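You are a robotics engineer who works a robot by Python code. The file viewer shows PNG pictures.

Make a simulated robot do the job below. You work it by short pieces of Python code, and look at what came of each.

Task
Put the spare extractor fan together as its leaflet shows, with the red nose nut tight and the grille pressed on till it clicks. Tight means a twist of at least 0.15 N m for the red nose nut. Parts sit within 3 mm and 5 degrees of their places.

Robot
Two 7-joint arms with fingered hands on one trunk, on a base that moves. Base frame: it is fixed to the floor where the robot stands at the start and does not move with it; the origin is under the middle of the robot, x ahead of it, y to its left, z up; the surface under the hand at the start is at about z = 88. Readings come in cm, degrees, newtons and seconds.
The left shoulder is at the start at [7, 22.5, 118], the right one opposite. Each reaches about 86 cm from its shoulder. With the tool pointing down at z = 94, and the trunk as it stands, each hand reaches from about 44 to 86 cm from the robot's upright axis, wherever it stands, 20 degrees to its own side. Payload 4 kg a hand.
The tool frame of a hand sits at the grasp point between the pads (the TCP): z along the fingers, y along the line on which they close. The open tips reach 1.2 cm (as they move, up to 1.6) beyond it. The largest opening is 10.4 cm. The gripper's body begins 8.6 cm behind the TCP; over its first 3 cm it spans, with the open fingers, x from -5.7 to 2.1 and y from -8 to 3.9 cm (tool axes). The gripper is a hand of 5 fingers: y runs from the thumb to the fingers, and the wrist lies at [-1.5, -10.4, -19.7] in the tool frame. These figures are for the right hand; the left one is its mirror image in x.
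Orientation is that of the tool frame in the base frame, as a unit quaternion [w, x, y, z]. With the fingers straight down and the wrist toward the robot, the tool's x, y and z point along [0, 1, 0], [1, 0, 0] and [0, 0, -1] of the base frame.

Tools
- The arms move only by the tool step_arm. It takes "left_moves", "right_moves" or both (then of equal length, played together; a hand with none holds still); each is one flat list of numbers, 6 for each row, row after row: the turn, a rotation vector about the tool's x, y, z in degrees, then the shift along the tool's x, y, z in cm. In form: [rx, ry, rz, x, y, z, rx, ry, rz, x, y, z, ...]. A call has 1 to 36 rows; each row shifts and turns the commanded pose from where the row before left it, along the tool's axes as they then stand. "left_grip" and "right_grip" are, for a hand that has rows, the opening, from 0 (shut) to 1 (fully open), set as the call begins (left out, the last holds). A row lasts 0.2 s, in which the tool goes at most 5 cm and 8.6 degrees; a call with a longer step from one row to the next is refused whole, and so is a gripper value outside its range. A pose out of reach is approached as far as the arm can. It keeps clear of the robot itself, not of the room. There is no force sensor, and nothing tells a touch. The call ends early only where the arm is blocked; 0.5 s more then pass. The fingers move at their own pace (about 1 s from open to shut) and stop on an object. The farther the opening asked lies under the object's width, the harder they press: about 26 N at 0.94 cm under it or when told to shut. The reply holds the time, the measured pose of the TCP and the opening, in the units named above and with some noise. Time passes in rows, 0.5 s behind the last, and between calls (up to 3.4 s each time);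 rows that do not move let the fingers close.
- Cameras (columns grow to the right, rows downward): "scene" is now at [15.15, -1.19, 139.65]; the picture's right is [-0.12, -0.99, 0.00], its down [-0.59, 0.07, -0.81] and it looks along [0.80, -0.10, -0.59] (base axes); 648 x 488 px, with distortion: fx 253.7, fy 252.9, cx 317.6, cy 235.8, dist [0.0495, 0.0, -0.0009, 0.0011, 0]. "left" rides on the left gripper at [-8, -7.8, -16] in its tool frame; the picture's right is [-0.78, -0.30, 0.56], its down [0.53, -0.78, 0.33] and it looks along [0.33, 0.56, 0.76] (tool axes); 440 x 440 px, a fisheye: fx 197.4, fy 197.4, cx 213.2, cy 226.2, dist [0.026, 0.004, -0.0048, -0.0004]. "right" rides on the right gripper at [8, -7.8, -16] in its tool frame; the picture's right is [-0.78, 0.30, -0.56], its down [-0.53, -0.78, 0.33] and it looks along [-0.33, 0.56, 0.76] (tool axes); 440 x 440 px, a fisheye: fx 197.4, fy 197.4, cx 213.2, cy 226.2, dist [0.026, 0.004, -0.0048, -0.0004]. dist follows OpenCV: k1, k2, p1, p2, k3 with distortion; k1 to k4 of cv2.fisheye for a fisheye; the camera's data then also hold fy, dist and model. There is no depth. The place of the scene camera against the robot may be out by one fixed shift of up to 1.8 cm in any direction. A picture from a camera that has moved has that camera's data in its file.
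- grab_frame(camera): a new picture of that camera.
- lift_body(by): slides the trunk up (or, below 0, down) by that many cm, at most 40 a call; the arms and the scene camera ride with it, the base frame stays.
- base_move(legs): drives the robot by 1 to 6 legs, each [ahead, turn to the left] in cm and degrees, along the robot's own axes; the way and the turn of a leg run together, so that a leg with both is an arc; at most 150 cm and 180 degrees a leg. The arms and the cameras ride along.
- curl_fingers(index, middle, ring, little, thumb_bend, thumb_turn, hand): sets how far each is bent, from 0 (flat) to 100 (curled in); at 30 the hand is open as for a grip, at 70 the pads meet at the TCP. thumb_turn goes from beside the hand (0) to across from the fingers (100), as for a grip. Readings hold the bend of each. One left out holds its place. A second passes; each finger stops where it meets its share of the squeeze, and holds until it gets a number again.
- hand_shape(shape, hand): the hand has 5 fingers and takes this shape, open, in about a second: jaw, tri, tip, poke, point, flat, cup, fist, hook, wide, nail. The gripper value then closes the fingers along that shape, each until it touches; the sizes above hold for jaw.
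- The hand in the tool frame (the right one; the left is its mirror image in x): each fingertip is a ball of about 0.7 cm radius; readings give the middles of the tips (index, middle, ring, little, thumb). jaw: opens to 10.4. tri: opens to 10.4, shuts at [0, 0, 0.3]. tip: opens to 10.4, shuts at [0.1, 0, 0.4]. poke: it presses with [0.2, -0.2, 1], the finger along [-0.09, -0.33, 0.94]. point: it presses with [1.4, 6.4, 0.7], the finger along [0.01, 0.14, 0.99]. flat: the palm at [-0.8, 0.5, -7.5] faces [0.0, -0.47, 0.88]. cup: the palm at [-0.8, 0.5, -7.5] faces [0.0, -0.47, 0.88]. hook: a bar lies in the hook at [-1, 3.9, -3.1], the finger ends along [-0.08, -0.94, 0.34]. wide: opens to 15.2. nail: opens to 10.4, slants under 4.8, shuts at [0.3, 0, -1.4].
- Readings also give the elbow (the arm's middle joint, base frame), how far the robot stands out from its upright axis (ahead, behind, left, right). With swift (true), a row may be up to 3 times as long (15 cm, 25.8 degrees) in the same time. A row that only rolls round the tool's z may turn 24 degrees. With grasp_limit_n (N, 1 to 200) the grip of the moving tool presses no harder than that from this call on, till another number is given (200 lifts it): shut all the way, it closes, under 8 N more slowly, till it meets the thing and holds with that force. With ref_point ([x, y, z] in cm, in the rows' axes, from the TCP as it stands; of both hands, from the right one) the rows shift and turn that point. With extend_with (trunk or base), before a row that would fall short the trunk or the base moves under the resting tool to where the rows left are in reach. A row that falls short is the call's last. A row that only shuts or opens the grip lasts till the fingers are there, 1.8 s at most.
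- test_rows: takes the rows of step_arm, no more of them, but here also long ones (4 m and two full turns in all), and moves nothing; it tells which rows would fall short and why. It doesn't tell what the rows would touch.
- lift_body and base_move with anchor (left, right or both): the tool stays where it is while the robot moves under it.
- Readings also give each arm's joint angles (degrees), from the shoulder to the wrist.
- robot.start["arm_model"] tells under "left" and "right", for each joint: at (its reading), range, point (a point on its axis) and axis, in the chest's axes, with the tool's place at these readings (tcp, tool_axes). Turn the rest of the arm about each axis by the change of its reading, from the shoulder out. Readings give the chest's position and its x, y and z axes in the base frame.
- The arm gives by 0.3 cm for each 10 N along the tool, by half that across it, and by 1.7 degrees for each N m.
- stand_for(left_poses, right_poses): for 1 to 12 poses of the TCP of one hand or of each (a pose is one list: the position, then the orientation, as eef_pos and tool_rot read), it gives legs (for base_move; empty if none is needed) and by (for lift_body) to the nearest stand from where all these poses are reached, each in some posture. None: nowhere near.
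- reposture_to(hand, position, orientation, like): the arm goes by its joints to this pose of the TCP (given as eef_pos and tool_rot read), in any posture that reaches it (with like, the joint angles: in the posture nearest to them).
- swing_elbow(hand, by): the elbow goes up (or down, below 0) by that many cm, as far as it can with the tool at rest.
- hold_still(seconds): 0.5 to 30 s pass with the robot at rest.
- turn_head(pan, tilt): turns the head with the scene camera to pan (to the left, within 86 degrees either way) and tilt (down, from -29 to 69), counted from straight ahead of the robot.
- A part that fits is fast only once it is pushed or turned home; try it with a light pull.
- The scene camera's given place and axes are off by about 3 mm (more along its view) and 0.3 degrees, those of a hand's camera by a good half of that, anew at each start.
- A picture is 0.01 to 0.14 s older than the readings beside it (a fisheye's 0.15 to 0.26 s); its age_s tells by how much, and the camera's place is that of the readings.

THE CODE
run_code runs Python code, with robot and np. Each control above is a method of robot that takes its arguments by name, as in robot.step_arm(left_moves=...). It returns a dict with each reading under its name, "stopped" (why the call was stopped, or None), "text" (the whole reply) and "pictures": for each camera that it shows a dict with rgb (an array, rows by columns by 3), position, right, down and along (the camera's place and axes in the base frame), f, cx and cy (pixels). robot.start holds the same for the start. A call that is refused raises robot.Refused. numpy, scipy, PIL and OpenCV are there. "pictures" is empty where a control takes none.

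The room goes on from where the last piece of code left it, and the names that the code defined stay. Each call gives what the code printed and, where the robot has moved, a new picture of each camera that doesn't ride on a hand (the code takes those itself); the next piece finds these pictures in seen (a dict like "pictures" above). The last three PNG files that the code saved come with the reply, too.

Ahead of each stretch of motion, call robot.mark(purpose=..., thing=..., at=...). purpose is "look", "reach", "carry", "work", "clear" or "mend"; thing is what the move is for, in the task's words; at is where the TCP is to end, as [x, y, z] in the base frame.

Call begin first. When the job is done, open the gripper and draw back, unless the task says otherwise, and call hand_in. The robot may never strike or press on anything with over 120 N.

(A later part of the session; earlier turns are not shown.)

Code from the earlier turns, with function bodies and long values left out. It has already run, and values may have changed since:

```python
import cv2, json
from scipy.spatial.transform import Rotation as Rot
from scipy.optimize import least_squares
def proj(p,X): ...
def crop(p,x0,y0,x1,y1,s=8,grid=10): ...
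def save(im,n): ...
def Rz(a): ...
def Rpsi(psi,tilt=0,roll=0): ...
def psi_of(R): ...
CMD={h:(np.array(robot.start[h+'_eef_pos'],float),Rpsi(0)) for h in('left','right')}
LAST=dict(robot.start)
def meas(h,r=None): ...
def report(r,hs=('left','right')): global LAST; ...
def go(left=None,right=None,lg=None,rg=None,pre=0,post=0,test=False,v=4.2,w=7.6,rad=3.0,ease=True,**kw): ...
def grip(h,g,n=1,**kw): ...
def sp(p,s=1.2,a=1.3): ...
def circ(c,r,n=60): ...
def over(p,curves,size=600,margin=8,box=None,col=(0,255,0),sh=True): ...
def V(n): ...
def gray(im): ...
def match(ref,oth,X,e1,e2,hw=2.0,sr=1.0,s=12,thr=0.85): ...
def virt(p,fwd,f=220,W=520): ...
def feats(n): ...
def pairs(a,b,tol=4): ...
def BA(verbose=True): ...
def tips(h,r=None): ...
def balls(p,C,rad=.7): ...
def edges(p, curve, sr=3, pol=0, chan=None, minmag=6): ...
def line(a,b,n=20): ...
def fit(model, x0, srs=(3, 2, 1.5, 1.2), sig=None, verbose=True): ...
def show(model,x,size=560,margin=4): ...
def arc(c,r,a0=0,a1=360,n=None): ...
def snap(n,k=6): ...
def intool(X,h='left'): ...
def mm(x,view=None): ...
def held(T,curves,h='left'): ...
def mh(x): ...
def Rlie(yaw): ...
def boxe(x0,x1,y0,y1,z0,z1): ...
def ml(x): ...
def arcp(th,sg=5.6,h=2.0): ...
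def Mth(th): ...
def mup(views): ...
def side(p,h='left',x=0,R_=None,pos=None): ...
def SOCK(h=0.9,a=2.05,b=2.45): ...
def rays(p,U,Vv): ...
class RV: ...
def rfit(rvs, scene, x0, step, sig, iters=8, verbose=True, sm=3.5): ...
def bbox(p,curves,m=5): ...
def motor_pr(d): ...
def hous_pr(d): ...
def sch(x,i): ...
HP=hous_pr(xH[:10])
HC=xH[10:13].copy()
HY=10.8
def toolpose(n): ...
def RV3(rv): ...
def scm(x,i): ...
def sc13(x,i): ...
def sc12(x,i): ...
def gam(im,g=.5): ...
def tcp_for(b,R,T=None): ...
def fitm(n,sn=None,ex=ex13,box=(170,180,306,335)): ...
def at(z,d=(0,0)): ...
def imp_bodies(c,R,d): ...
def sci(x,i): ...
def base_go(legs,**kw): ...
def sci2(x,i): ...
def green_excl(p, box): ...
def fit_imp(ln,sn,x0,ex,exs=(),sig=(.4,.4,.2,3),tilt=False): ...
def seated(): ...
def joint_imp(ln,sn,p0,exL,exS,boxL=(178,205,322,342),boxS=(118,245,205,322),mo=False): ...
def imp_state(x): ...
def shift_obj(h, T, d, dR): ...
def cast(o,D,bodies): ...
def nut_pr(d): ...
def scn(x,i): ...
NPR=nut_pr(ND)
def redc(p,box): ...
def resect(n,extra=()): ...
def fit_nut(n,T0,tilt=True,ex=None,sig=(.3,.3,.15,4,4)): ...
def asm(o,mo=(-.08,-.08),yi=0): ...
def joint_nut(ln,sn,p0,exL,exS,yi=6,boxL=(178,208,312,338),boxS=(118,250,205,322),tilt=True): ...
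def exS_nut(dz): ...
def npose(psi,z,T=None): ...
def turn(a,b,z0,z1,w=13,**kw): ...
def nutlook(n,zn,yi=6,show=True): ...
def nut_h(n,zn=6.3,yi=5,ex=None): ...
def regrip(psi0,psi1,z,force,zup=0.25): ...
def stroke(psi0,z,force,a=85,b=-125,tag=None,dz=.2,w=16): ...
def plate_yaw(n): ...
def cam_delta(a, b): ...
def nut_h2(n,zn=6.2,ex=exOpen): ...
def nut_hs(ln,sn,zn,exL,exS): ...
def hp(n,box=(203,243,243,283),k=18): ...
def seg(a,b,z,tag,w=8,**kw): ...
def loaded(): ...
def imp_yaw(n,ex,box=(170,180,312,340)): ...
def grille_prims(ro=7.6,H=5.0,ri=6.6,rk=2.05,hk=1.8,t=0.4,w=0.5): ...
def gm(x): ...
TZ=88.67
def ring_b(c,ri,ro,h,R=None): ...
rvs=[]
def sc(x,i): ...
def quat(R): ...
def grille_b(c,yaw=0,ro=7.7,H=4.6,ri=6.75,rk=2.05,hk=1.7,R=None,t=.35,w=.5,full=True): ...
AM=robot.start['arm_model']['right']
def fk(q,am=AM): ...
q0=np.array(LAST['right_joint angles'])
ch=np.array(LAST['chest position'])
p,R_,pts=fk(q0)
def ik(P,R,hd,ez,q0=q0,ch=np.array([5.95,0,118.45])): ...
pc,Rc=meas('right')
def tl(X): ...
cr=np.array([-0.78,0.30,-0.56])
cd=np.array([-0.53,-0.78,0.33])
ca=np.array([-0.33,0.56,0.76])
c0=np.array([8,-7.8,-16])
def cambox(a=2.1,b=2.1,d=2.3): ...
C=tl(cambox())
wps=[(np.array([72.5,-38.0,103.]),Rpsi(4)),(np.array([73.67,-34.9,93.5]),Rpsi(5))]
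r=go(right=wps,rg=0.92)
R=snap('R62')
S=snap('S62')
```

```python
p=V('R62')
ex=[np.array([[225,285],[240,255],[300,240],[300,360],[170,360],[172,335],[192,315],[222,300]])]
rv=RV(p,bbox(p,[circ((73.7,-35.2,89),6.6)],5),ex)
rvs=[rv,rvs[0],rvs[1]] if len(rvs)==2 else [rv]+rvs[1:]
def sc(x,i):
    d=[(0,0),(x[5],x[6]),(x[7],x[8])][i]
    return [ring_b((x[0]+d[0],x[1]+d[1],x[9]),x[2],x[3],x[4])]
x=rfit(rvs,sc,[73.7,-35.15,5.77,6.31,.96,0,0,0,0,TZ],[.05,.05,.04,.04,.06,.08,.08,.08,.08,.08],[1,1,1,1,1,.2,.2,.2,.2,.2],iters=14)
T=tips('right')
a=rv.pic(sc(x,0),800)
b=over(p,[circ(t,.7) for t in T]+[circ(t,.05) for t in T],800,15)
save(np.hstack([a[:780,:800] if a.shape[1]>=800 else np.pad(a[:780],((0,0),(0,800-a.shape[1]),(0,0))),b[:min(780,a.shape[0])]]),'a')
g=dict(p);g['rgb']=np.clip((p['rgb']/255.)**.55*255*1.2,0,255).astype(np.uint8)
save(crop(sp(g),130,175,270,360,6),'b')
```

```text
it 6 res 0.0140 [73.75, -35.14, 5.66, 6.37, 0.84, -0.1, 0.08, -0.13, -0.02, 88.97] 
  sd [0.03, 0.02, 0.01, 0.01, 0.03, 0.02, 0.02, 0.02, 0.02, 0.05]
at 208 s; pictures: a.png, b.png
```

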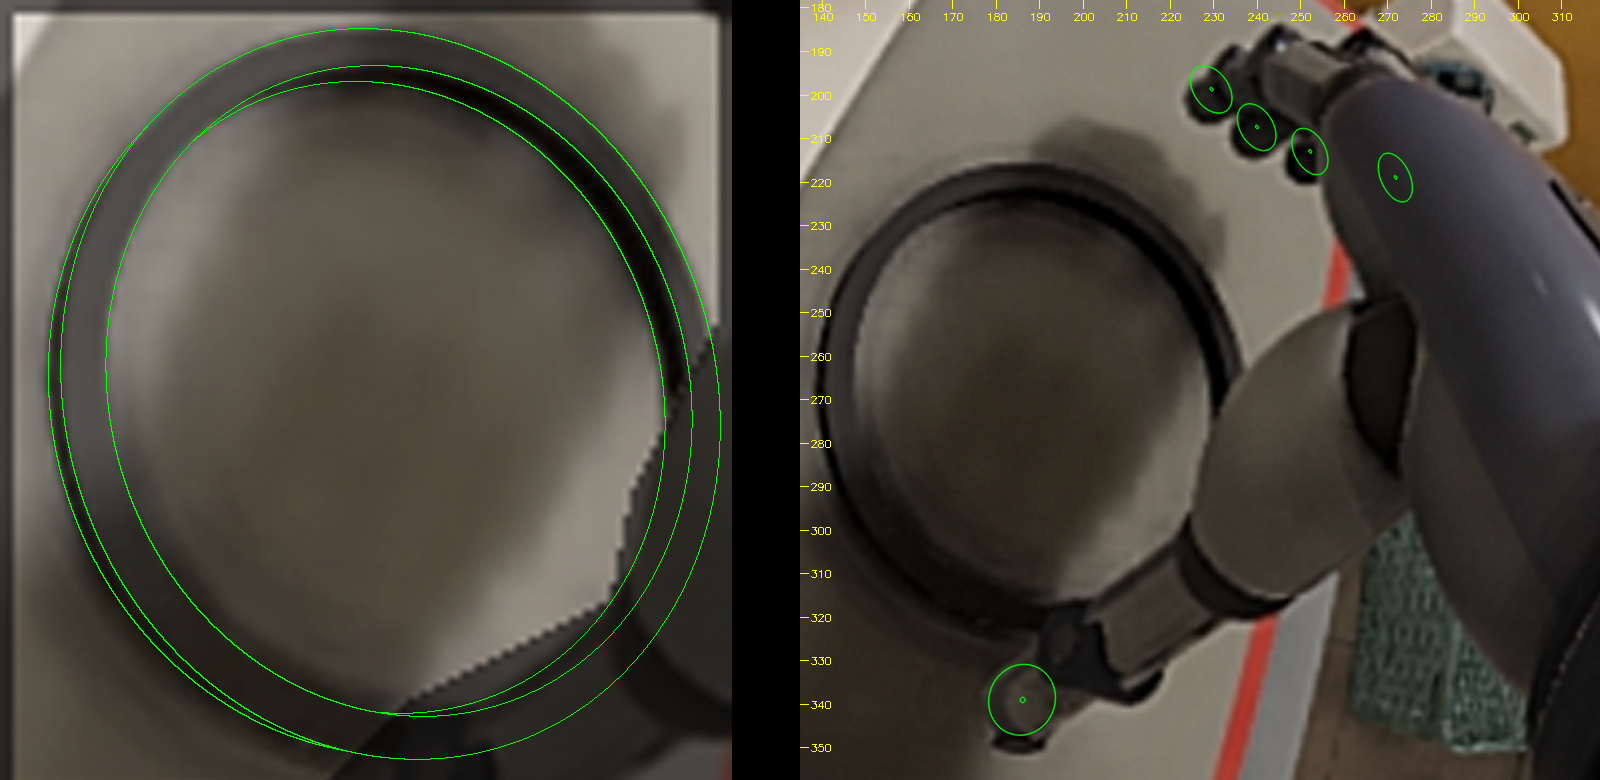

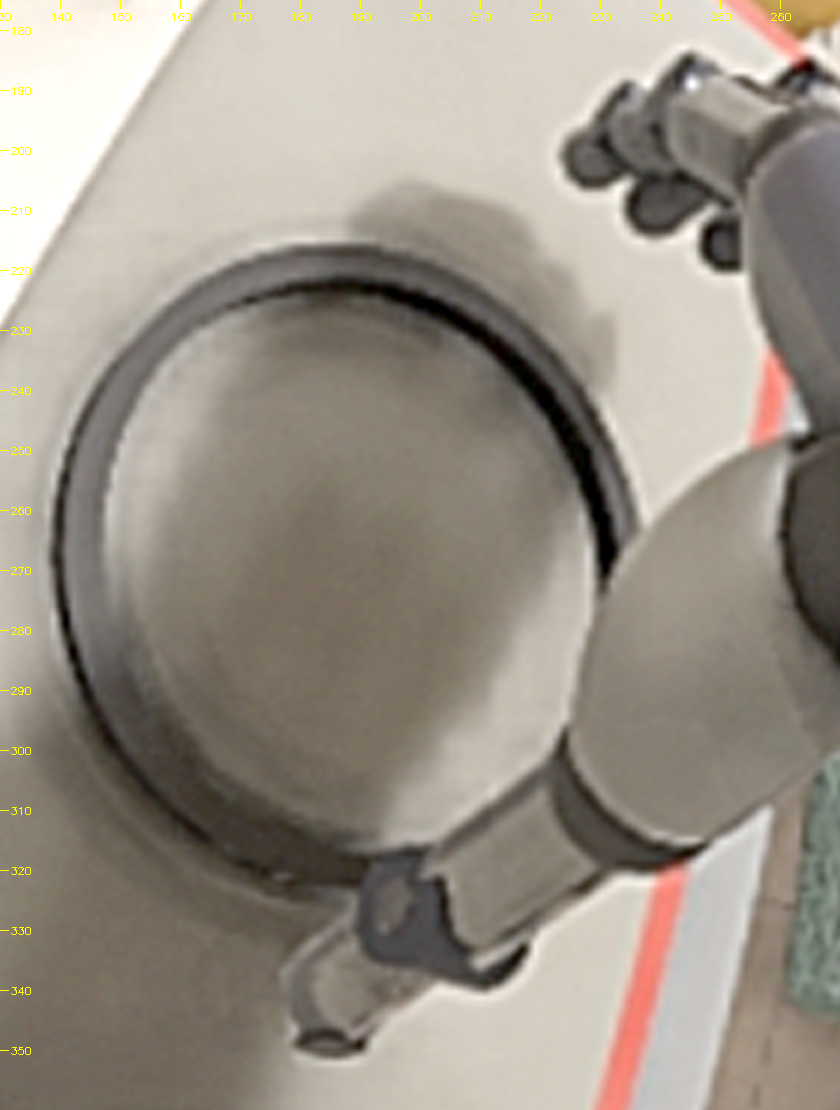

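```python
pt,Rt=toolpose('R62');print(pt,psi_of(Rt),Rt[:,2])
tgt=np.array([x[0],x[1],0])+0.3*Rpsi(5)[:,0]
off=pt-CMD['right'][0];print('off',off)
P=np.array([tgt[0]-off[0],tgt[1]-off[1],89.45]);print(P)
robot.mark(purpose='reach',thing='black ring',at=P.tolist())
r=go(right=[(P,Rpsi(5))],v=2.0)
r=grip('right',0.77,2,grasp_limit_n=7)
print(r['right_fingertips']);print(tips('right'))
R=snap('R63')
g=dict(R);g['rgb']=np.clip((R['rgb']/255.)**.55*255*1.2,0,255).astype(np.uint8)
save(crop(sp(g),130,175,300,370,6),'b')
```

```text
[ 73.62 -34.64  93.54] 4.875791280834168 [-0.01 -0.   -1.  ]
off [-0.05  0.26  0.04]
[ 73.77 -35.11  89.45]
t 210.1 stopped None base [6.18, -0.25, -0.1] chest [5.93, 0.01, 118.45]
right [ 73.64 -34.99  89.35] psi 4.9 err [-0.13  0.12 -0.1 ] rot err [-0.18  0.32 -0.06] open 14.03 bend [19.0, 20.0, 18.0, 8.0, 0.0, 100.0] 
   q [66.5, 50.3, -67.8, 74.3, -117.2, 54.6, -159.8] elbow [34.08, -46.47, 110.15]
t 211.4 stopped None base [6.18, -0.25, -0.1] chest [5.89, 0.02, 118.45]
right [ 73.68 -34.87  89.61] psi 4.8 err [-0.09  0.24  0.16] rot err [-0.17  0.15 -0.22] open 12.65 bend [24.0, 24.0, 26.0, 24.0, 0.0, 100.0] 
   q [66.5, 50.4, -67.7, 74.5, -117.3, 54.5, -159.7] elbow [34.08, -46.47, 110.15]
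[[0.55, 6.96, -0.41], [-1.04, 7.07, -0.44], [-2.67, 6.54, -0.37], [-4.26, 6.13, -2.2], [-0.04, -6.87, -0.41]]
[[ 80.57 -33.74  90.  ]
 [ 80.81 -35.32  90.03]
 [ 80.42 -36.98  89.97]
 [ 80.15 -38.6   91.8 ]
 [ 66.84 -35.48  90.04]]
at 211 s; pictures: scene, b.png
```

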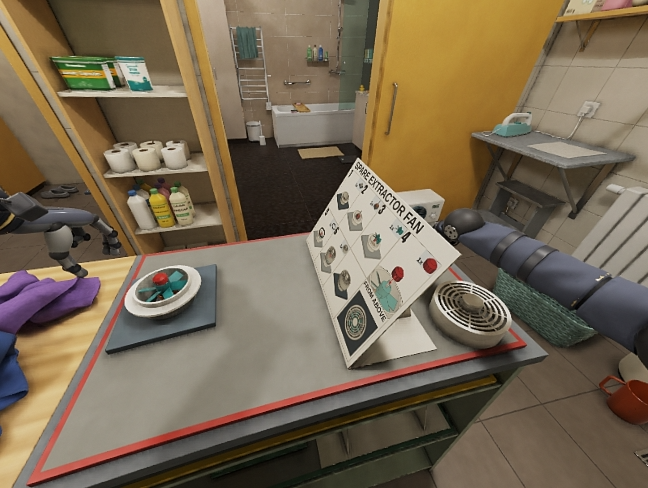

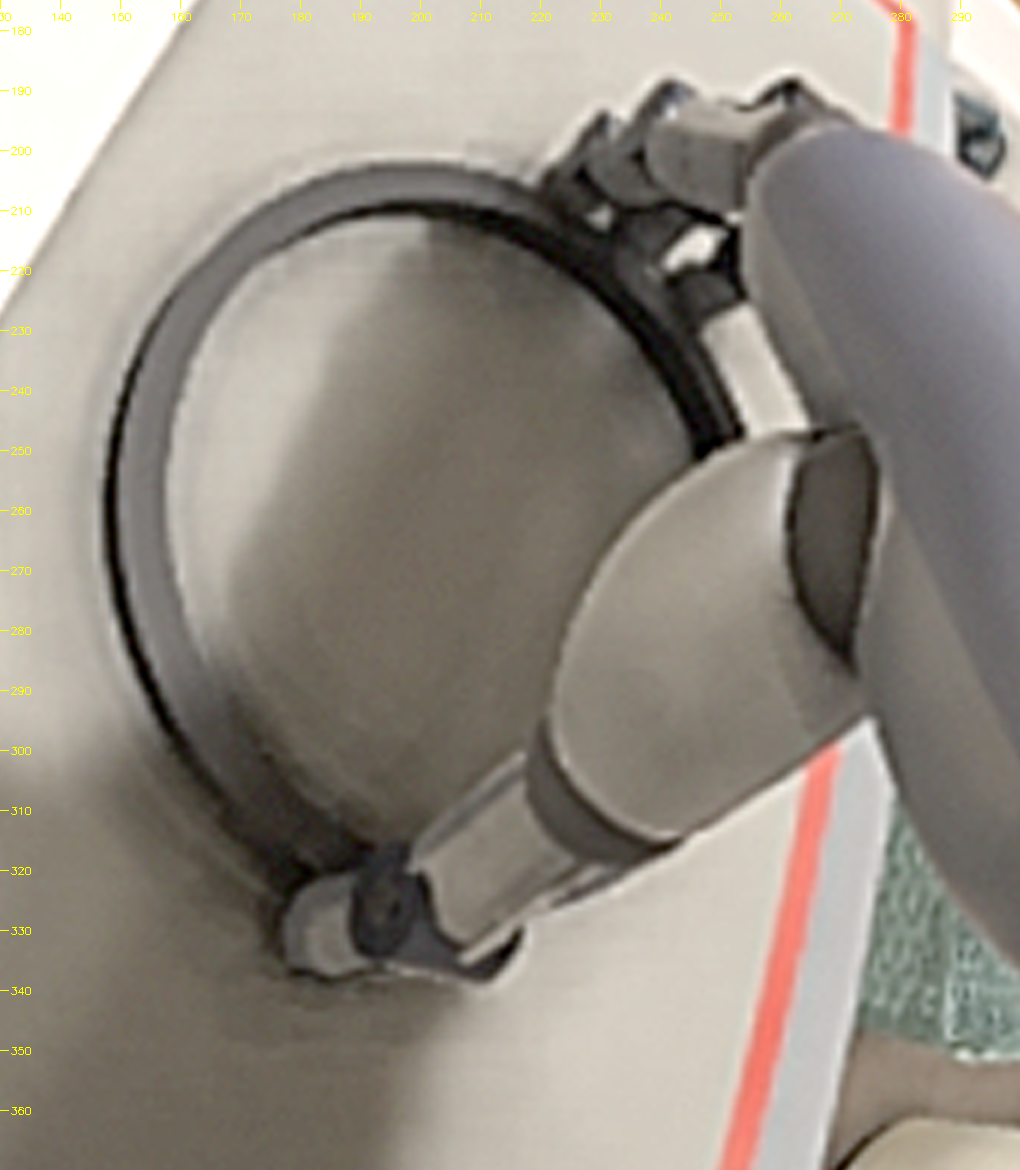

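```python
robot.mark(purpose='carry',thing='black ring',at=[73.7,-35.6,93.5])
r=go(right=[(np.array([73.77,-35.11,91.0]),Rpsi(5)),(np.array([73.7,-35.6,93.5]),Rpsi(5))],v=1.2,rad=1)
print(r['right_fingertips'])
R=snap('R64')
def gam(R):
    g=dict(R);g['rgb']=np.clip((R['rgb']/255.)**.55*255*1.2,0,255).astype(np.uint8);return g
save(np.hstack([crop(sp(gam(V(n))),130,175,300,370,5) for n in ['R63','R64']]),'b')
```

```text
t 212.8 stopped None base [6.18, -0.25, -0.1] chest [5.92, -0.0, 118.45]
right [ 73.53 -35.55  93.63] psi 4.8 err [-0.17  0.05  0.13] rot err [-0.17  0.15 -0.22] open 12.23 bend [24.0, 24.0, 26.0, 29.0, 3.0, 98.0] 
   q [69.9, 51.8, -66.6, 76.1, -115.2, 58.9, -160.8] elbow [33.72, -47.56, 111.49]
[[0.55, 6.96, -0.41], [-1.1, 7.01, -0.32], [-2.75, 6.5, -0.36], [-4.24, 5.65, -1.99], [-0.07, -6.94, -0.26]]
at 213 s; pictures: scene, b.png
```

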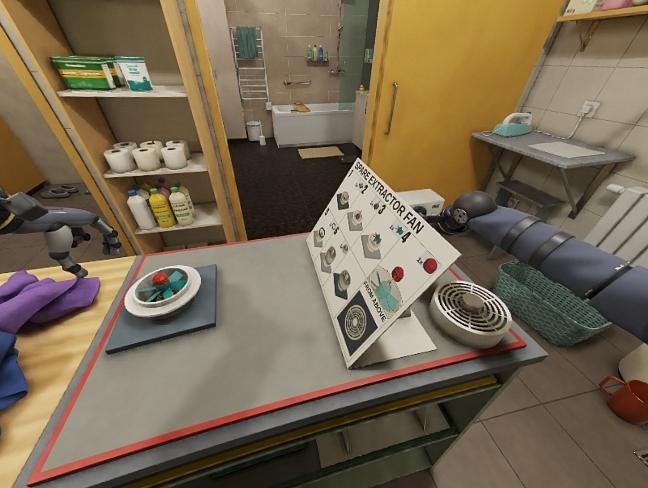

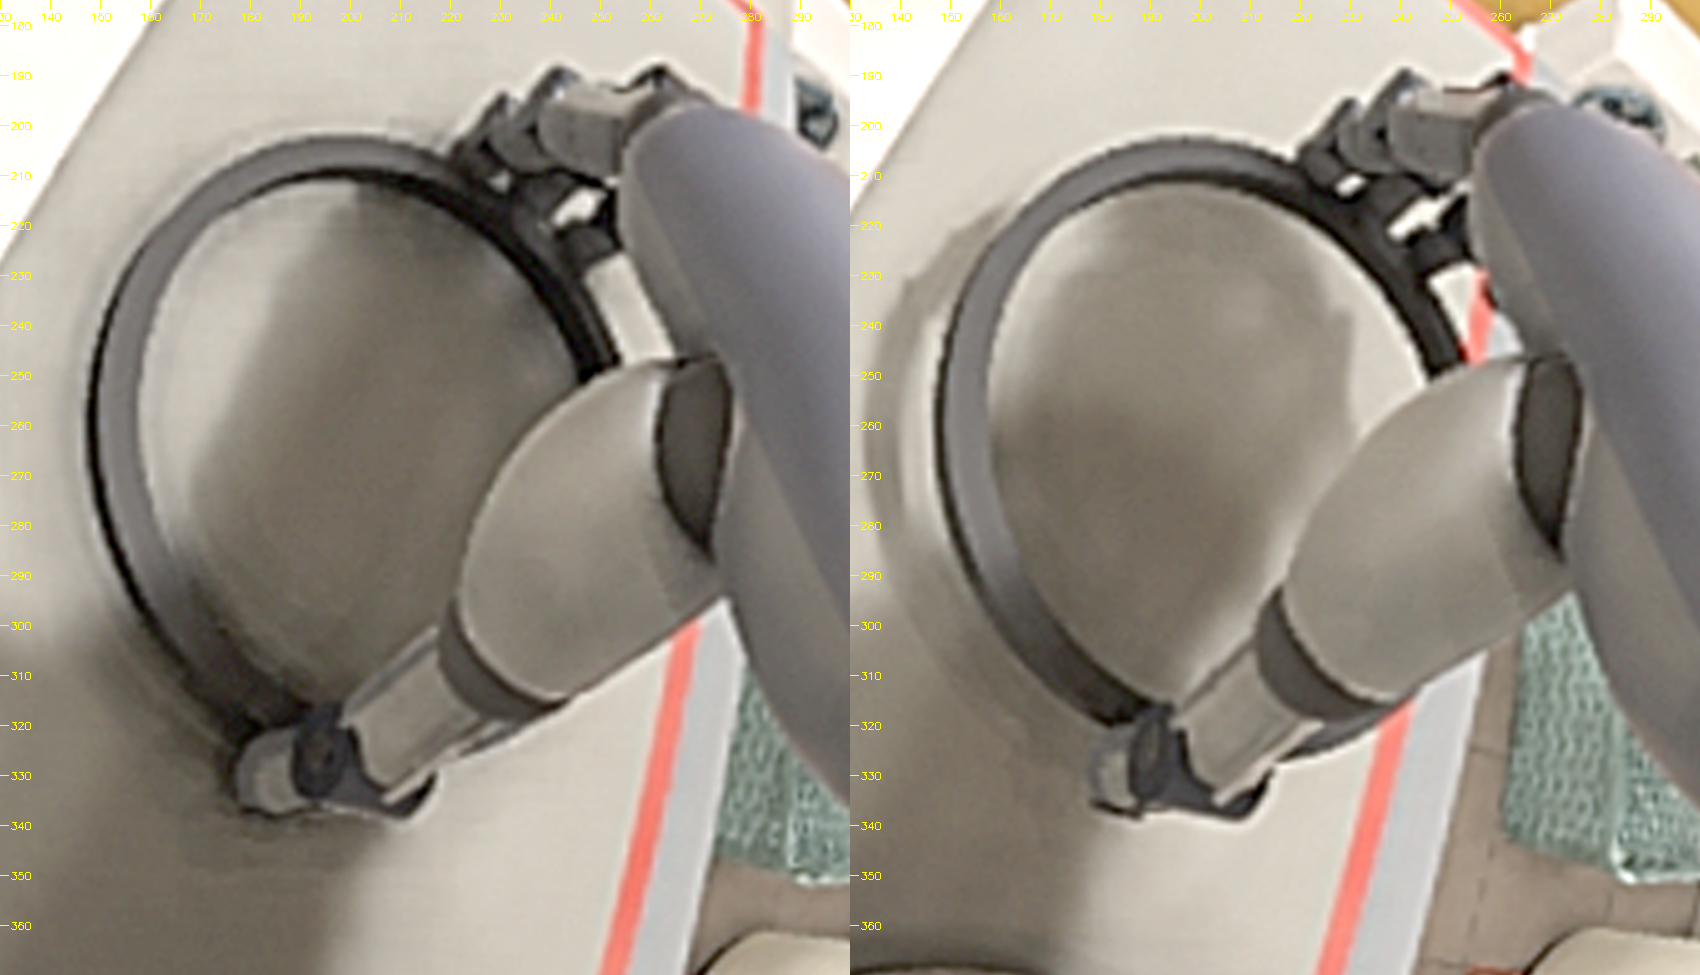

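```python
EXR=[np.array([[246,249],[275,240],[300,240],[300,370],[170,360],[172,330],[178,320],[190,315],[199,316],[216,298],[219,280],[228,262]]),np.array([[217,204],[230,185],[270,180],[275,240],[255,236],[246,229],[238,221],[228,211]])]
RRI,RRO,RH=5.70,6.41,0.85
def ringfit(n,x0=(-.3,0,.8,0,0),free=False,verbose=True):
    p=V(n);pt,Rt=toolpose(n)
    F=np.diag([1,-1,-1.])
    def sc(x,i):
        R=Rt@Rot.from_rotvec([x[3],x[4],0],degrees=True).as_matrix()@F
        return [ring_b(pt+Rt@np.array(x[:3]),x[5],x[6],x[7],R)]
    rv=RV(p,(140,195,262,335),EXR)
    s=.03 if free else 0
    x=rfit([rv],sc,list(x0)+[RRI,RRO,RH],[.05,.05,.06,.6,.6,s,0,s],[1,1,1,10,10,.3,.3,.3],iters=14,verbose=verbose)
    return x,rv,sc
xa,rva,sca=ringfit('R63',free=True)
xb,rvb,scb=ringfit('R64',free=True)
snap('R65');xc,rvc,scc=ringfit('R65',xb[:5],free=True)
save(np.hstack([rva.pic(sca(xa,0),700),rvb.pic(scb(xb,0),700)]),'a')
```

```text
it 11 res 0.0100 [-0.46, 0.13, 0.83, -1.3, 0.05, 5.67, 6.41, 0.87] 
  sd [0.01, 0.04, 0.07, 0.37, 0.26, 0.01, 0.0, 0.03]
it 6 res 0.0130 [-0.42, 0.02, 0.77, 0.28, -0.22, 5.68, 6.41, 0.9] 
  sd [0.01, 0.03, 0.06, 0.34, 0.2, 0.01, 0.0, 0.02]
it 4 res 0.0126 [-0.43, 0.04, 0.81, 0.14, -0.29, 5.68, 6.41, 0.9] 
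  sd [0.01, 0.03, 0.06, 0.35, 0.22, 0.01, 0.0, 0.02]
at 213 s; pictures: a.png
```

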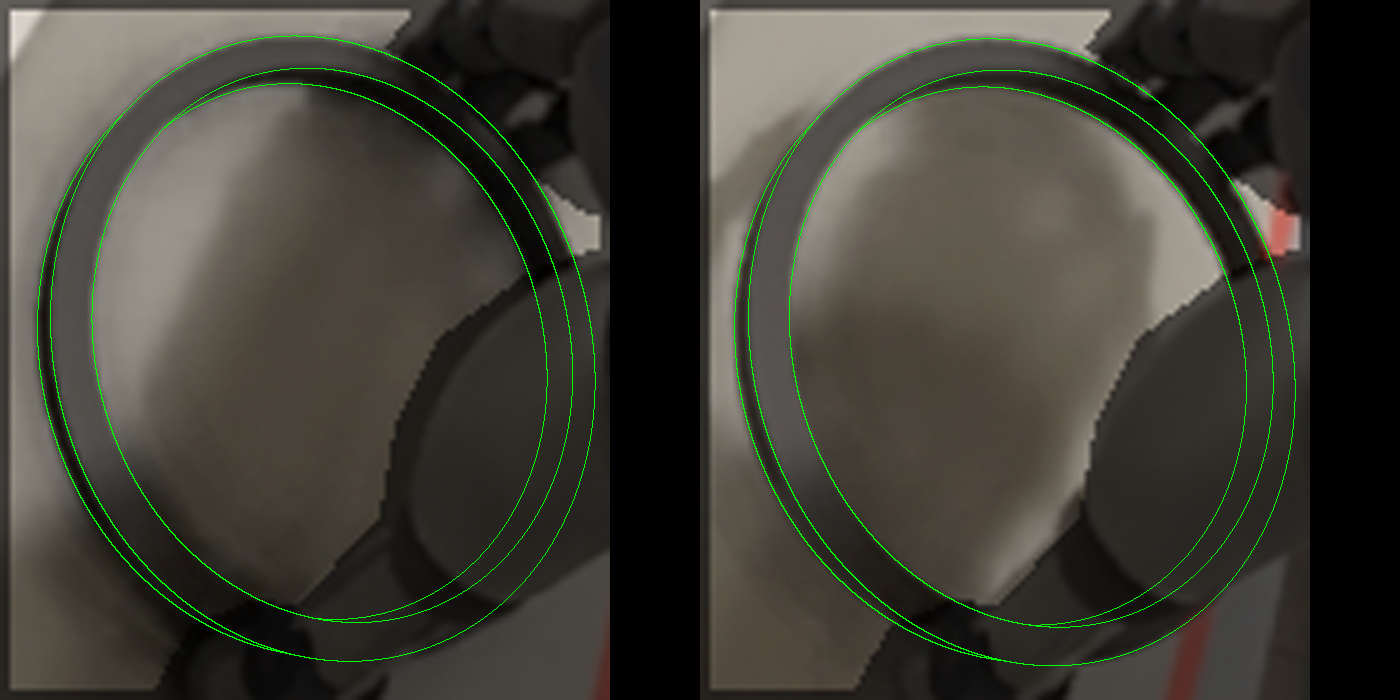

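```python
robot.mark(purpose='carry',thing='black ring',at=[66.5,28.5,95.2])
r=go(right=[(np.array([72.0,-38.5,102.0]),Rpsi(4)),(np.array([68.0,-38.5,112.0]),Rpsi(3))],v=3.5)
def lift(by,**kw):
    z0=LAST['chest position'][2];r=robot.lift_body(by=by,**kw)
    for h in CMD:
        if kw.get('anchor') in(h,'both'):continue
        CMD[h]=(CMD[h][0]+[0,0,r['chest position'][2]-z0],CMD[h][1])
    report(r);return r
r=lift(10)
snap('R66');L=snap('L66')
xd,_,_=ringfit('R66',xb[:5])
save(np.hstack([cv2.resize(V('R66')['rgb'],(800,800)),cv2.resize(L['rgb'],(800,800))]),'a')
```

```text
t 215.1 stopped None base [6.18, -0.25, -0.1] chest [5.93, -0.0, 118.45]
right [ 68.06 -38.37 112.03] psi 2.9 err [0.06 0.13 0.03] rot err [-0.32 -0.01 -0.08] open 12.17 bend [24.0, 24.0, 27.0, 29.0, 4.0, 97.0] 
   q [86.3, 59.2, -60.3, 85.0, -107.5, 81.4, -160.8] elbow [31.34, -50.09, 118.1]
t 216.8 stopped None base [6.18, -0.25, -0.1] chest [6.0, -0.01, 128.19]
left [ 64.72  36.25 115.61] psi -15.0 err [ 0.72  0.25 -0.13] rot err [-0.21  0.27  0.05] open 4.65 bend [52.0, 52.0, 95.0, 96.0, 53.0, 100.0] 
   q [114.9, 67.5, -109.3, 94.9, 92.0, -57.0, 13.3] elbow [26.33, 52.39, 133.72]
right [ 68.04 -38.41 121.9 ] psi 2.9 err [0.04 0.09 0.16] rot err [-0.25  0.07 -0.08] open 12.41 bend [23.0, 24.0, 26.0, 28.0, 3.0, 98.0] 
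   q [87.1, 59.2, -61.1, 84.7, -107.1, 81.3, -160.8] elbow [31.34, -50.01, 128.35]
it 9 res 0.0233 [-0.43, 0.1, 0.73, 0.57, -0.04, 5.7, 6.41, 0.85] 
  sd [0.01, 0.02, 0.04, 0.21, 0.19, 0.0, 0.0, 0.0]
at 217 s; pictures: scene, a.png
```

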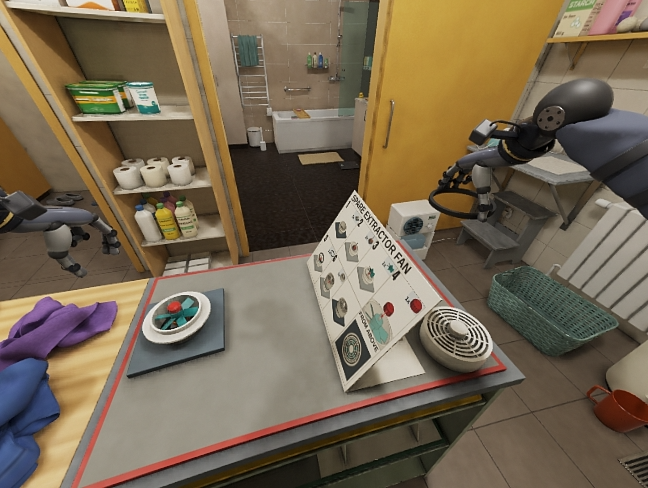

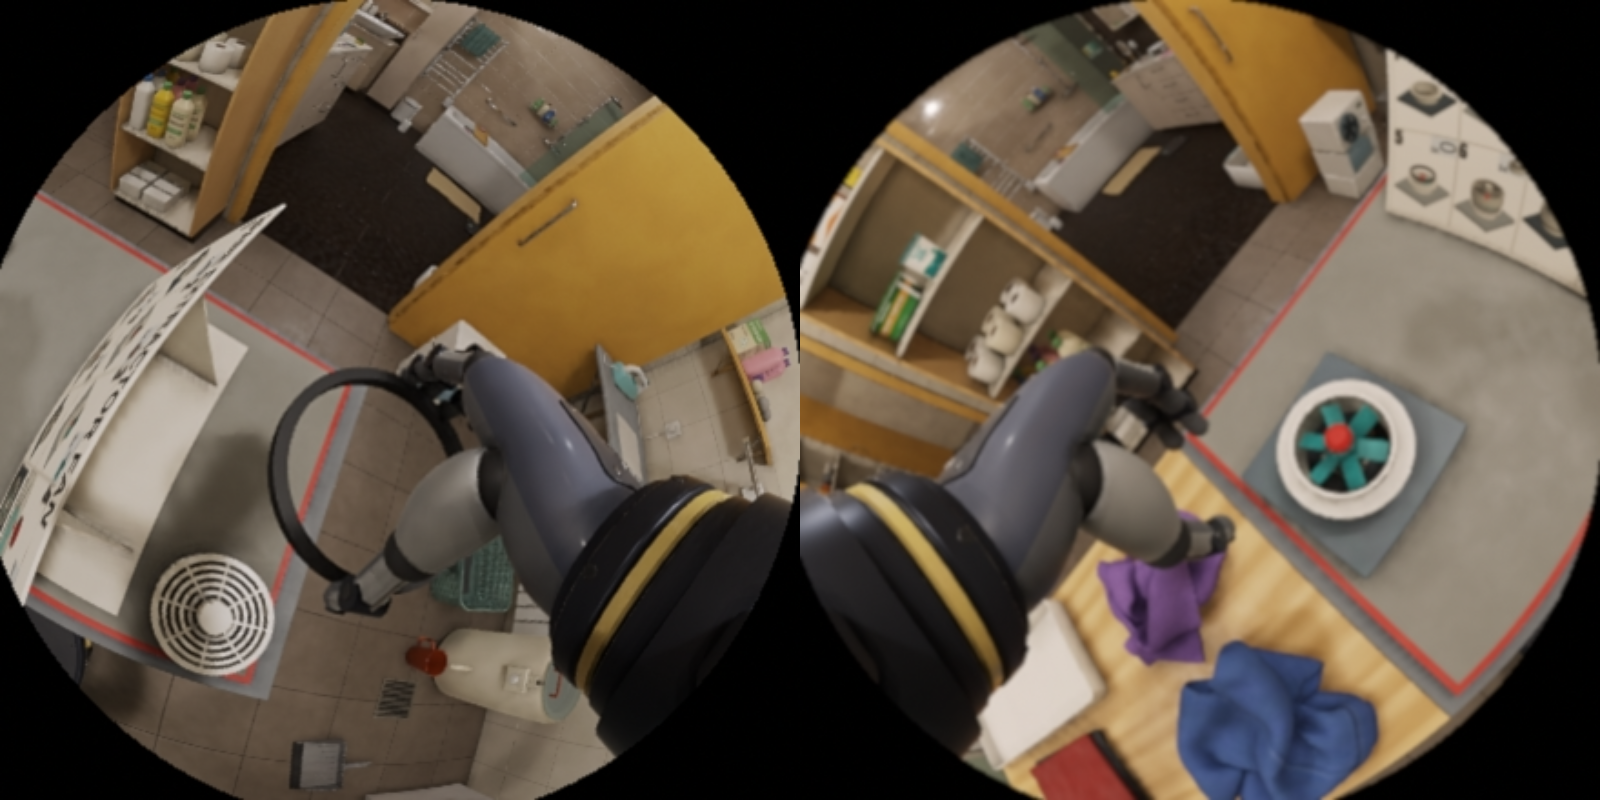

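```python
r=base_go([[0,20]])
S=snap('S67');R=snap('R67');L=snap('L67')
for h,n in(('left','L67'),('right','R67')):
    pt,Rt=toolpose(n);print(h,pt,psi_of(Rt),CMD[h][0],psi_of(CMD[h][1]))
H_=[circ(np.array(HC)+[0,0,3.92],7.59),circ(np.array(HC)+[0,0,5.27],5.61)]
save(np.hstack([over(p,H_,500,15) for p in (S,R,L)]),'a')
```

```text
t 218.7 stopped None base [5.73, -0.27, 20.0] chest [6.07, 0.13, 128.02]
left [ 48.69  54.12 116.02] psi 4.9 err [1.12 0.48 0.28] rot err [-0.42  0.22 -0.23] open 4.65 bend [52.0, 52.0, 95.0, 96.0, 53.0, 100.0] 
   q [114.9, 67.5, -109.1, 95.0, 92.0, -57.2, 13.3] elbow [7.5, 56.12, 133.67]
right [ 77.41 -14.79 122.12] psi 22.8 err [0.48 0.16 0.38] rot err [-0.16 -0.03 -0.26] open 12.39 bend [24.0, 24.0, 26.0, 27.0, 2.0, 99.0] 
   q [87.2, 59.1, -61.1, 84.7, -107.1, 81.5, -160.9] elbow [46.9, -38.18, 128.43]
left [ 48.81  54.07 115.84] 4.943462685695695 [ 47.57  53.64 115.74] 5.099999999999998
right [ 77.4  -14.62 122.08] 22.84808548410739 [ 76.93 -14.95 121.74] 23.1
at 219 s; pictures: scene, a.png
```

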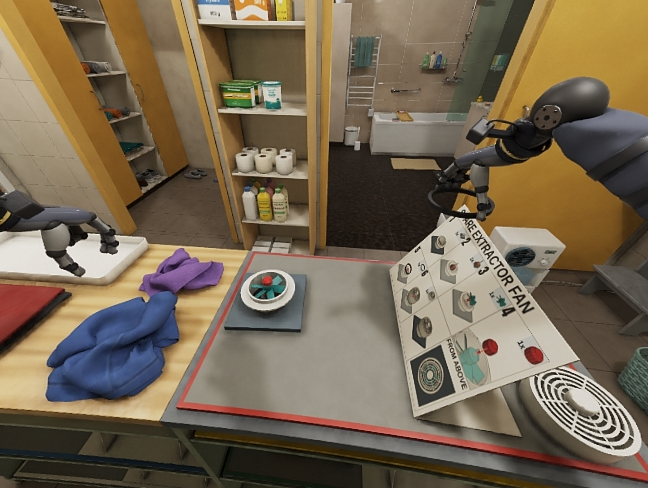

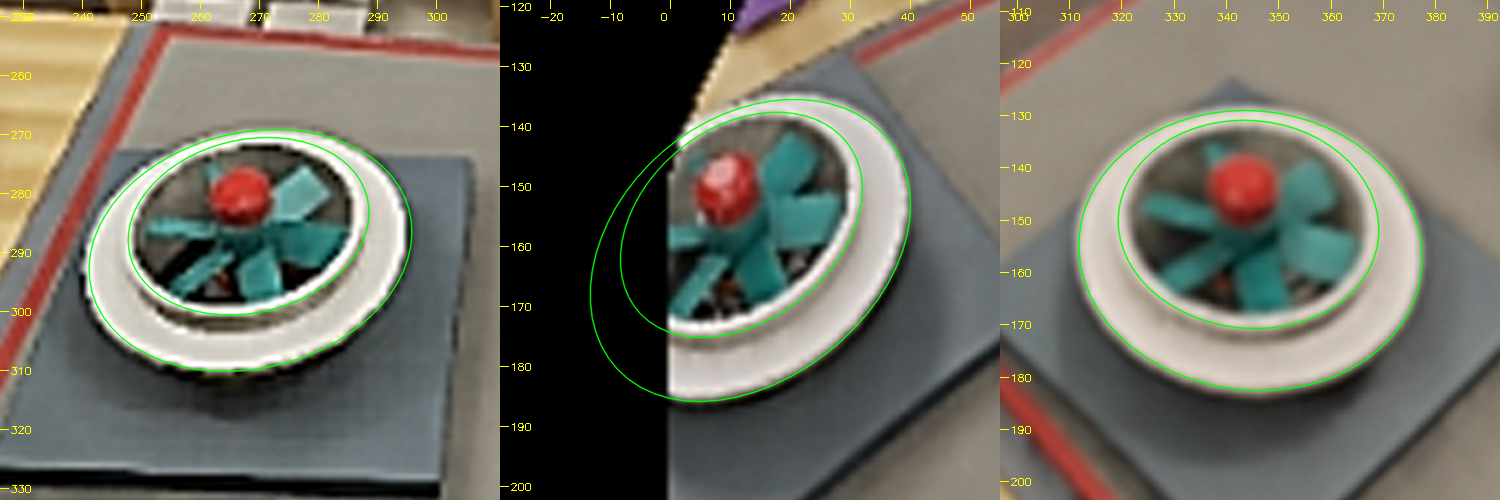

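```python
CMD['right']=(np.array([77.4,-14.75,121.95]),Rpsi(23.0));CMD['left']=(np.array([48.75,54.1,115.85]),Rpsi(5.0))
PS=44
wps=[(np.array([73.5,10,120.]),Rpsi(34)),(np.array([66.4,28.3,104.]),Rpsi(PS)),(np.array([66.17,28.72,97.6]),Rpsi(PS))]
go(right=wps+[(np.array([66.17,28.72,94.8]),Rpsi(PS))],test=True)
```

```text
16 rows: every row is in reach
right fingertips at the last pose, as now bent (base frame): [[70.9, 33.8, 95.0], [72.2, 32.6, 94.9], [72.9, 31.0, 94.9], [73.5, 29.4, 96.6], [61.5, 23.7, 95.0]]
at 219 s; pictures: scene
```

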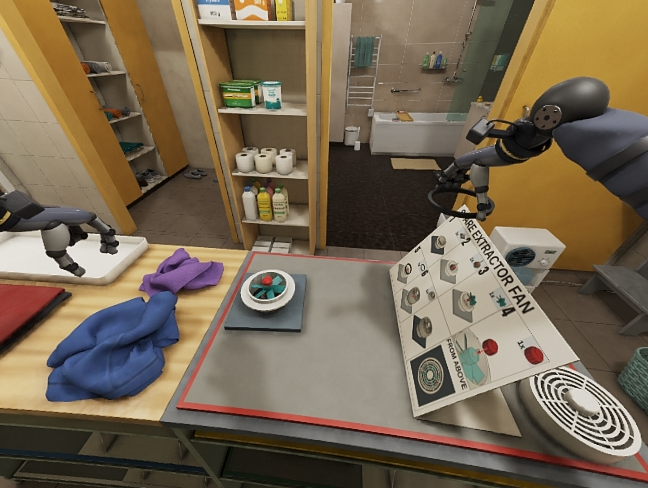

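```python
robot.mark(purpose='carry',thing='black ring',at=[66.17,28.72,97.6])
r=go(right=wps,v=3.8,rad=6)
S=snap('S68');R=snap('R68');L=snap('L68')
print(r['right_fingertips'])
save(np.hstack([crop(sp(R),125,175,295,365,4.5),crop(sp(L),295,100,385,200.56,8.5)[:855]]),'a')
```

```text
t 223.1 stopped None base [5.73, -0.27, 20.0] chest [6.1, 0.02, 128.16]
right [66.22 28.45 97.55] psi 43.5 err [ 0.05 -0.27 -0.05] rot err [ 0.    0.   -0.52] open 12.43 bend [24.0, 24.0, 26.0, 27.0, 2.0, 98.0] 
   q [72.4, 6.2, -80.2, 63.8, -131.4, 58.6, -141.0] elbow [50.39, -9.58, 118.16]
[[0.55, 6.94, -0.42], [-1.19, 7.07, -0.31], [-2.79, 6.52, -0.34], [-4.32, 5.93, -2.01], [0.02, -6.81, -0.25]]
Traceback (most recent call last):
  File "code103", line 5, in <module>
    save(np.hstack([crop(sp(R),125,175,295,365,4.5),crop(sp(L),295,100,385,200.56,8.5)[:855]]),'a')
         ~~~~~~~~~^^^^^^^^^^^^^^^^^^^^^^^^^^^^^^^^^^^^^^^^^^^^^^^^^^^^^^^^^^^^^^^^^^^^^^^^^^^^
ValueError: all the input array dimensions except for the concatenation axis must match exactly, but along dimension 0, the array at index 0 has size 855 and the array at index 1 has size 854
at 223 s; pictures: scene
```

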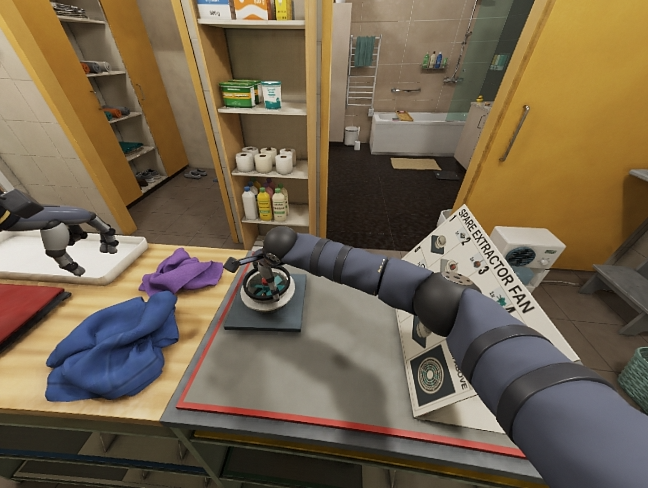

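```python
def hs(ims):
    h=max(i.shape[0] for i in ims);return np.hstack([np.pad(i,((0,h-i.shape[0]),(0,0),(0,0))) for i in ims])
save(hs([crop(sp(R),115,175,295,365,5),crop(sp(L),295,100,385,200,9.5)]),'a')
save(crop(sp(S),230,245,305,320,10),'b')
```

```text
at 223 s; pictures: a.png, b.png
```

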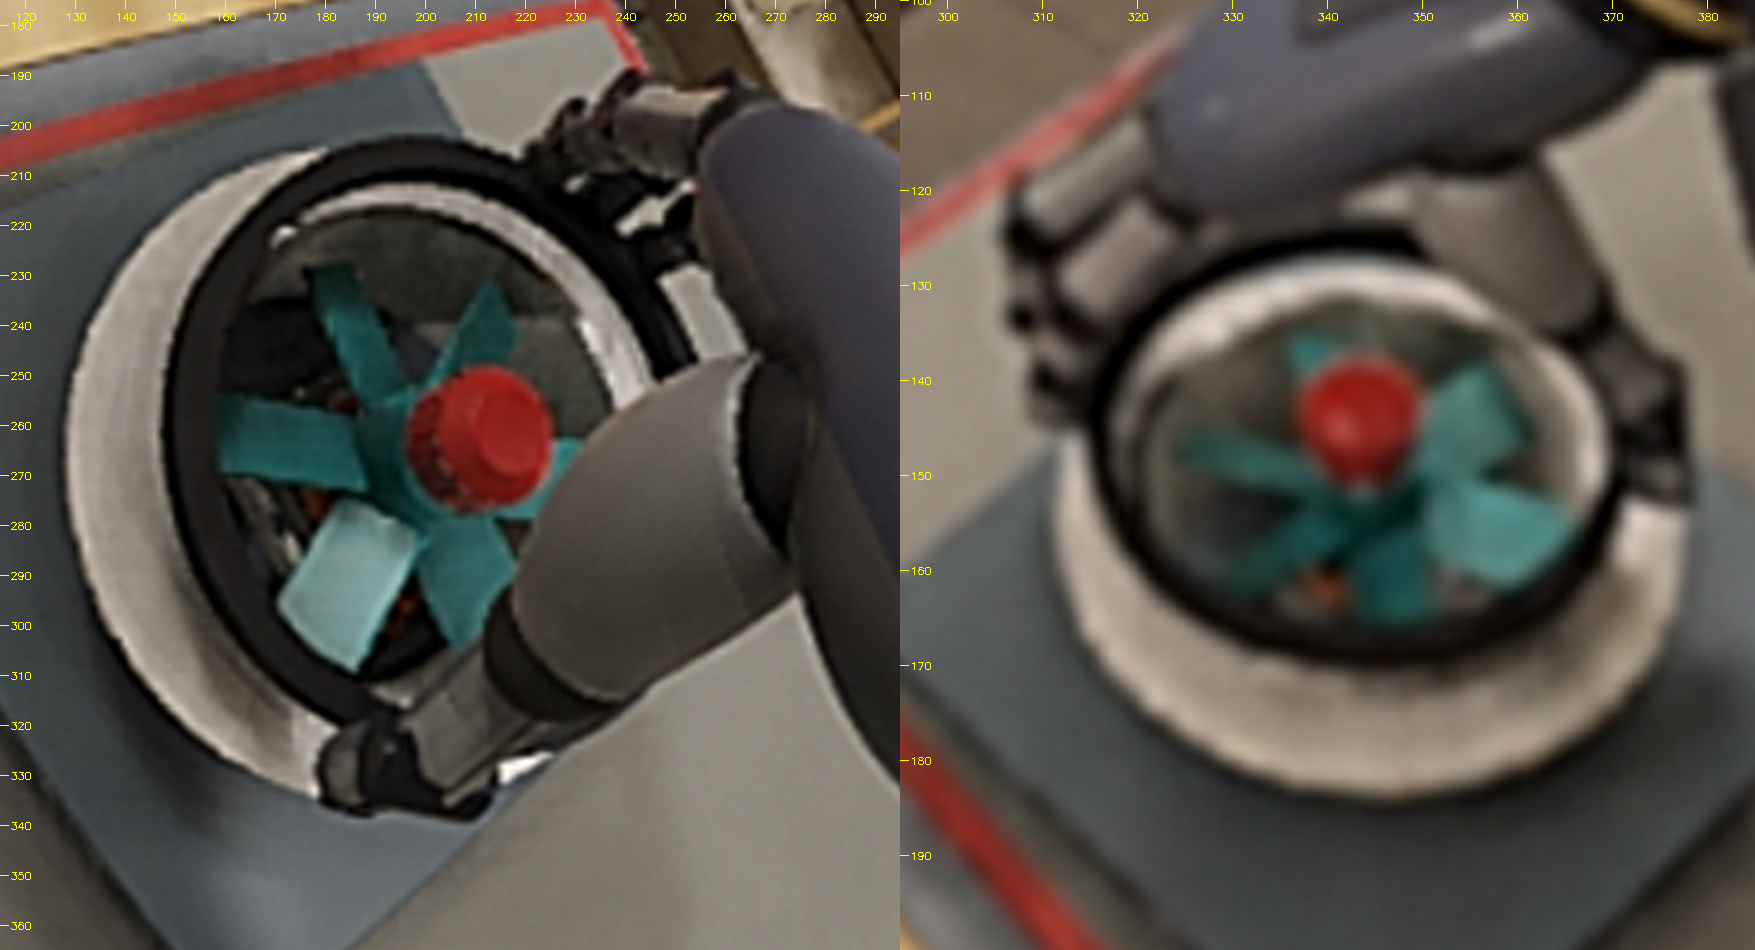

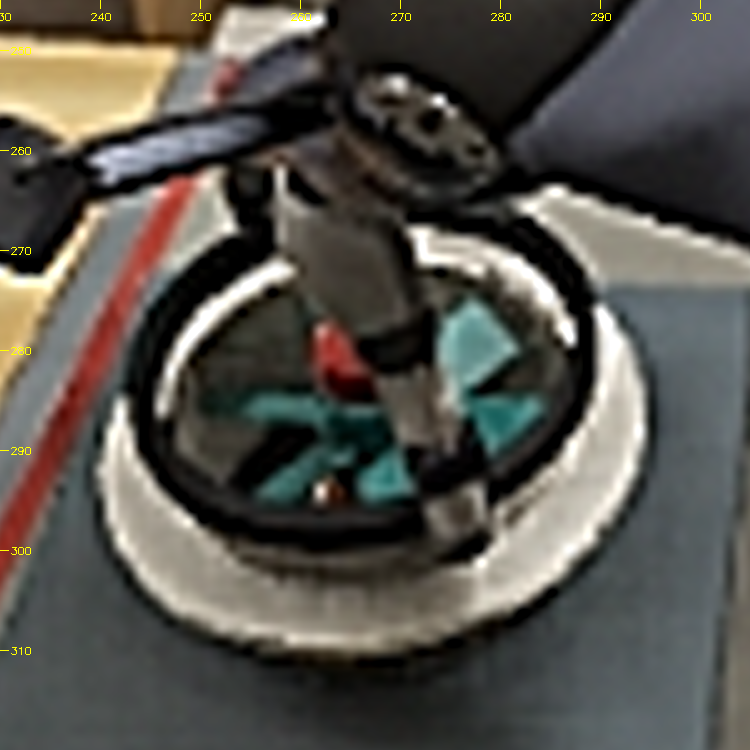

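```python
print(NPR)
HCa=np.array(HC,float)
HP2=[HP[0],HP[-2],HP[-1]]
def hous(o): return [(HCa+o,Rz(HY),HP2),(HCa+o+[0,0,6.1],np.eye(3),NPR)]
def inner(p,r=4.4,z=4.6): return proj(p,circ(HCa+[0,0,z],r,40))
def mk(nR,nL,nS,exL,exS):
    R,L,S=V(nR),V(nL),V(nS)
    exR=EXR+[np.array([[176,318],[215,318],[218,342],[176,342]]),inner(R,4.3,5.0)]
    return [RV(R,(122,195,262,340),exR),RV(L,(305,118,384,190),exL+[inner(L,4.3,5.0)]),RV(S,(236,262,300,314),exS+[inner(S,4.3,5.0)])]
exL=[np.array([[300,100],[385,100],[385,154],[371,154],[369,139],[358,131],[348,123],[335,123],[320,130],[314,147],[300,147]])]
exS=[np.array([[230,245],[305,245],[305,271],[280,267],[271,268],[275,283],[280,292],[280,302],[271,302],[264,285],[257,272],[250,266],[230,274]])]
rv3=mk('R68','L68','S68',exL,exS)
def sc3(x,i):
    o=x[5+3*i:8+3*i]
    return hous(o)+[ring_b(HCa+o+x[:3],RRI-.02,RRO,.88,Rot.from_rotvec([x[3],x[4],0],degrees=True).as_matrix())]
x0=[0,0,6.3,0,0]+[0]*9
x3=rfit(rv3,sc3,x0,[.05,.05,.06,.5,.5]+[.05]*9,[1,1,1,1,1]+[.3]*9,iters=14)
save(hs([v.pic(sc3(x3,i),620) for i,v in enumerate(rv3)]),'a')
```

```text
[('cyl', (0, np.float64(1.3743413752477653), 0, np.float64(1.1465134907598147))), ('cone', (np.float64(1.3743413752477653), np.float64(0.8613036320530671), np.float64(1.1465134907598147), np.float64(1.771190850858431)))]
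it 11 res 0.0292 [0.07, 0.01, 6.3, -0.58, 0.1, 0.08, -0.05, 0.09, -0.01, 0.05, 0.13, -0.08, 0.22, -0.04] 
  sd [0.01, 0.01, 0.02, 0.12, 0.11, 0.01, 0.01, 0.01, 0.03, 0.02, 0.04, 0.02, 0.01, 0.03]
at 223 s; pictures: a.png
```

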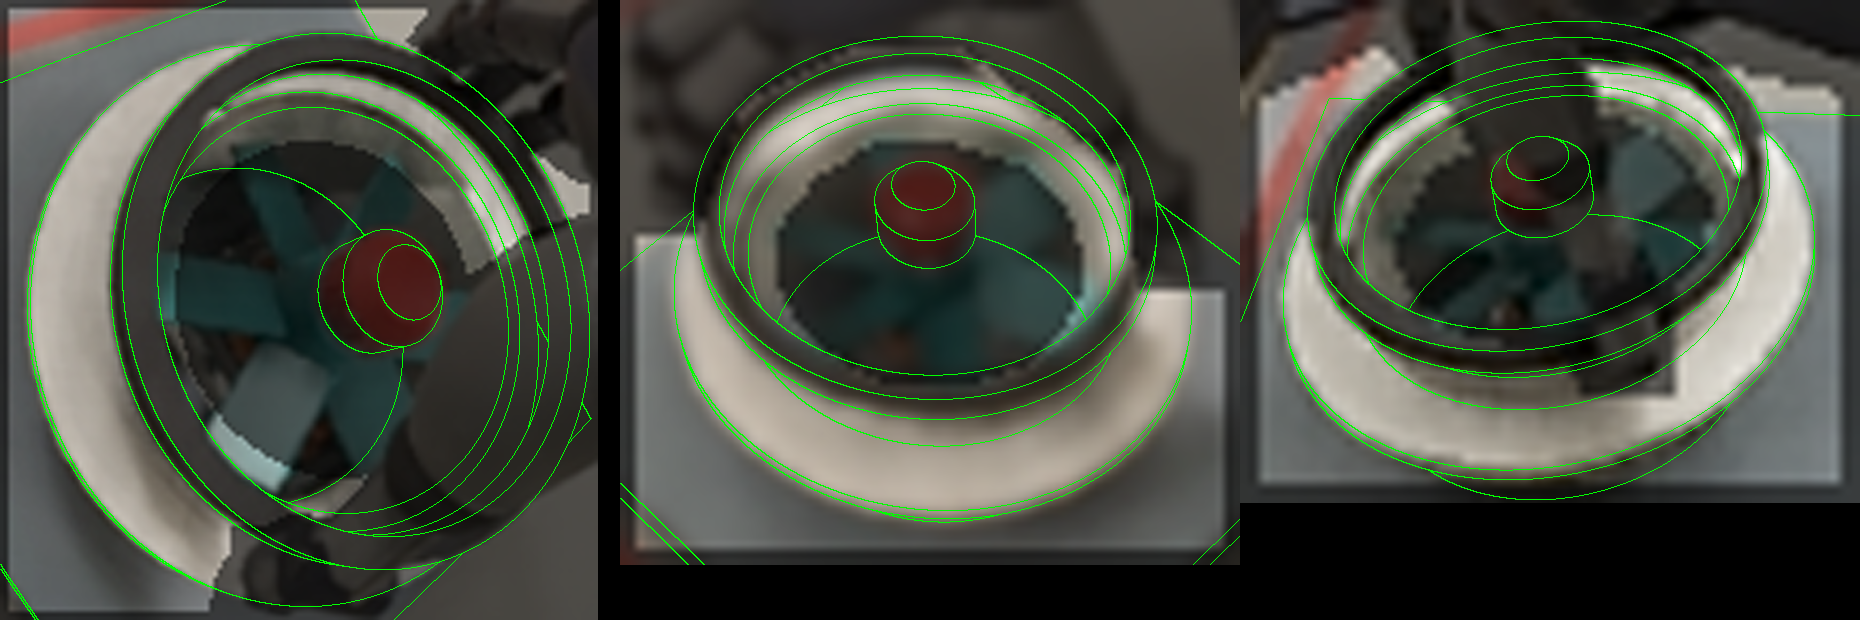

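```python
P=CMD['right'][0]+[-0.07,-0.01,0]
robot.mark(purpose='carry',thing='black ring',at=(P+[0,0,-2.35]).tolist())
r=go(right=[(P+[0,0,-0.6],Rpsi(PS)),(P+[0,0,-1.45],Rpsi(PS))],v=0.5,rad=.2)
S=snap('S69');R=snap('R69');L=snap('L69')
print(r['right_fingertips'])
save(hs([crop(sp(R),115,175,295,365,5),crop(sp(L),295,100,385,200,9.5)]),'a')
exL2=[e+[0,3] for e in exL];exS2=[e+[0,4] for e in exS]
rv3=mk('R69','L69','S69',exL2,exS2)
x0=list(x3);x0[2]=4.85;x0[0]=0
x4=rfit(rv3,sc3,x0,[.05,.05,.06,.5,.5]+[.05]*9,[1,1,1,3,3]+[.3]*9,iters=14)
save(hs([v.pic(sc3(x4,i),620) for i,v in enumerate(rv3)]),'b')
```

```text
t 224.1 stopped None base [5.73, -0.27, 20.0] chest [6.1, 0.02, 128.16]
right [66.2  28.37 96.1 ] psi 43.5 err [ 0.1  -0.34 -0.05] rot err [ 0.04  0.11 -0.52] open 12.43 bend [24.0, 24.0, 26.0, 27.0, 2.0, 98.0] 
   q [71.3, 5.9, -80.9, 62.9, -132.1, 57.2, -140.8] elbow [50.78, -9.3, 117.64]
[[0.55, 6.94, -0.42], [-1.19, 7.07, -0.31], [-2.79, 6.52, -0.34], [-4.32, 5.93, -2.01], [0.02, -6.81, -0.25]]
it 8 res 0.0304 [0.05, -0.0, 4.79, -0.12, -0.51, 0.21, -0.18, 0.09, -0.05, 0.0, 0.18, -0.02, 0.3, -0.06] 
  sd [0.01, 0.01, 0.02, 0.12, 0.1, 0.01, 0.01, 0.01, 0.03, 0.02, 0.04, 0.02, 0.01, 0.02]
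at 224 s; pictures: scene, a.png, b.png
```

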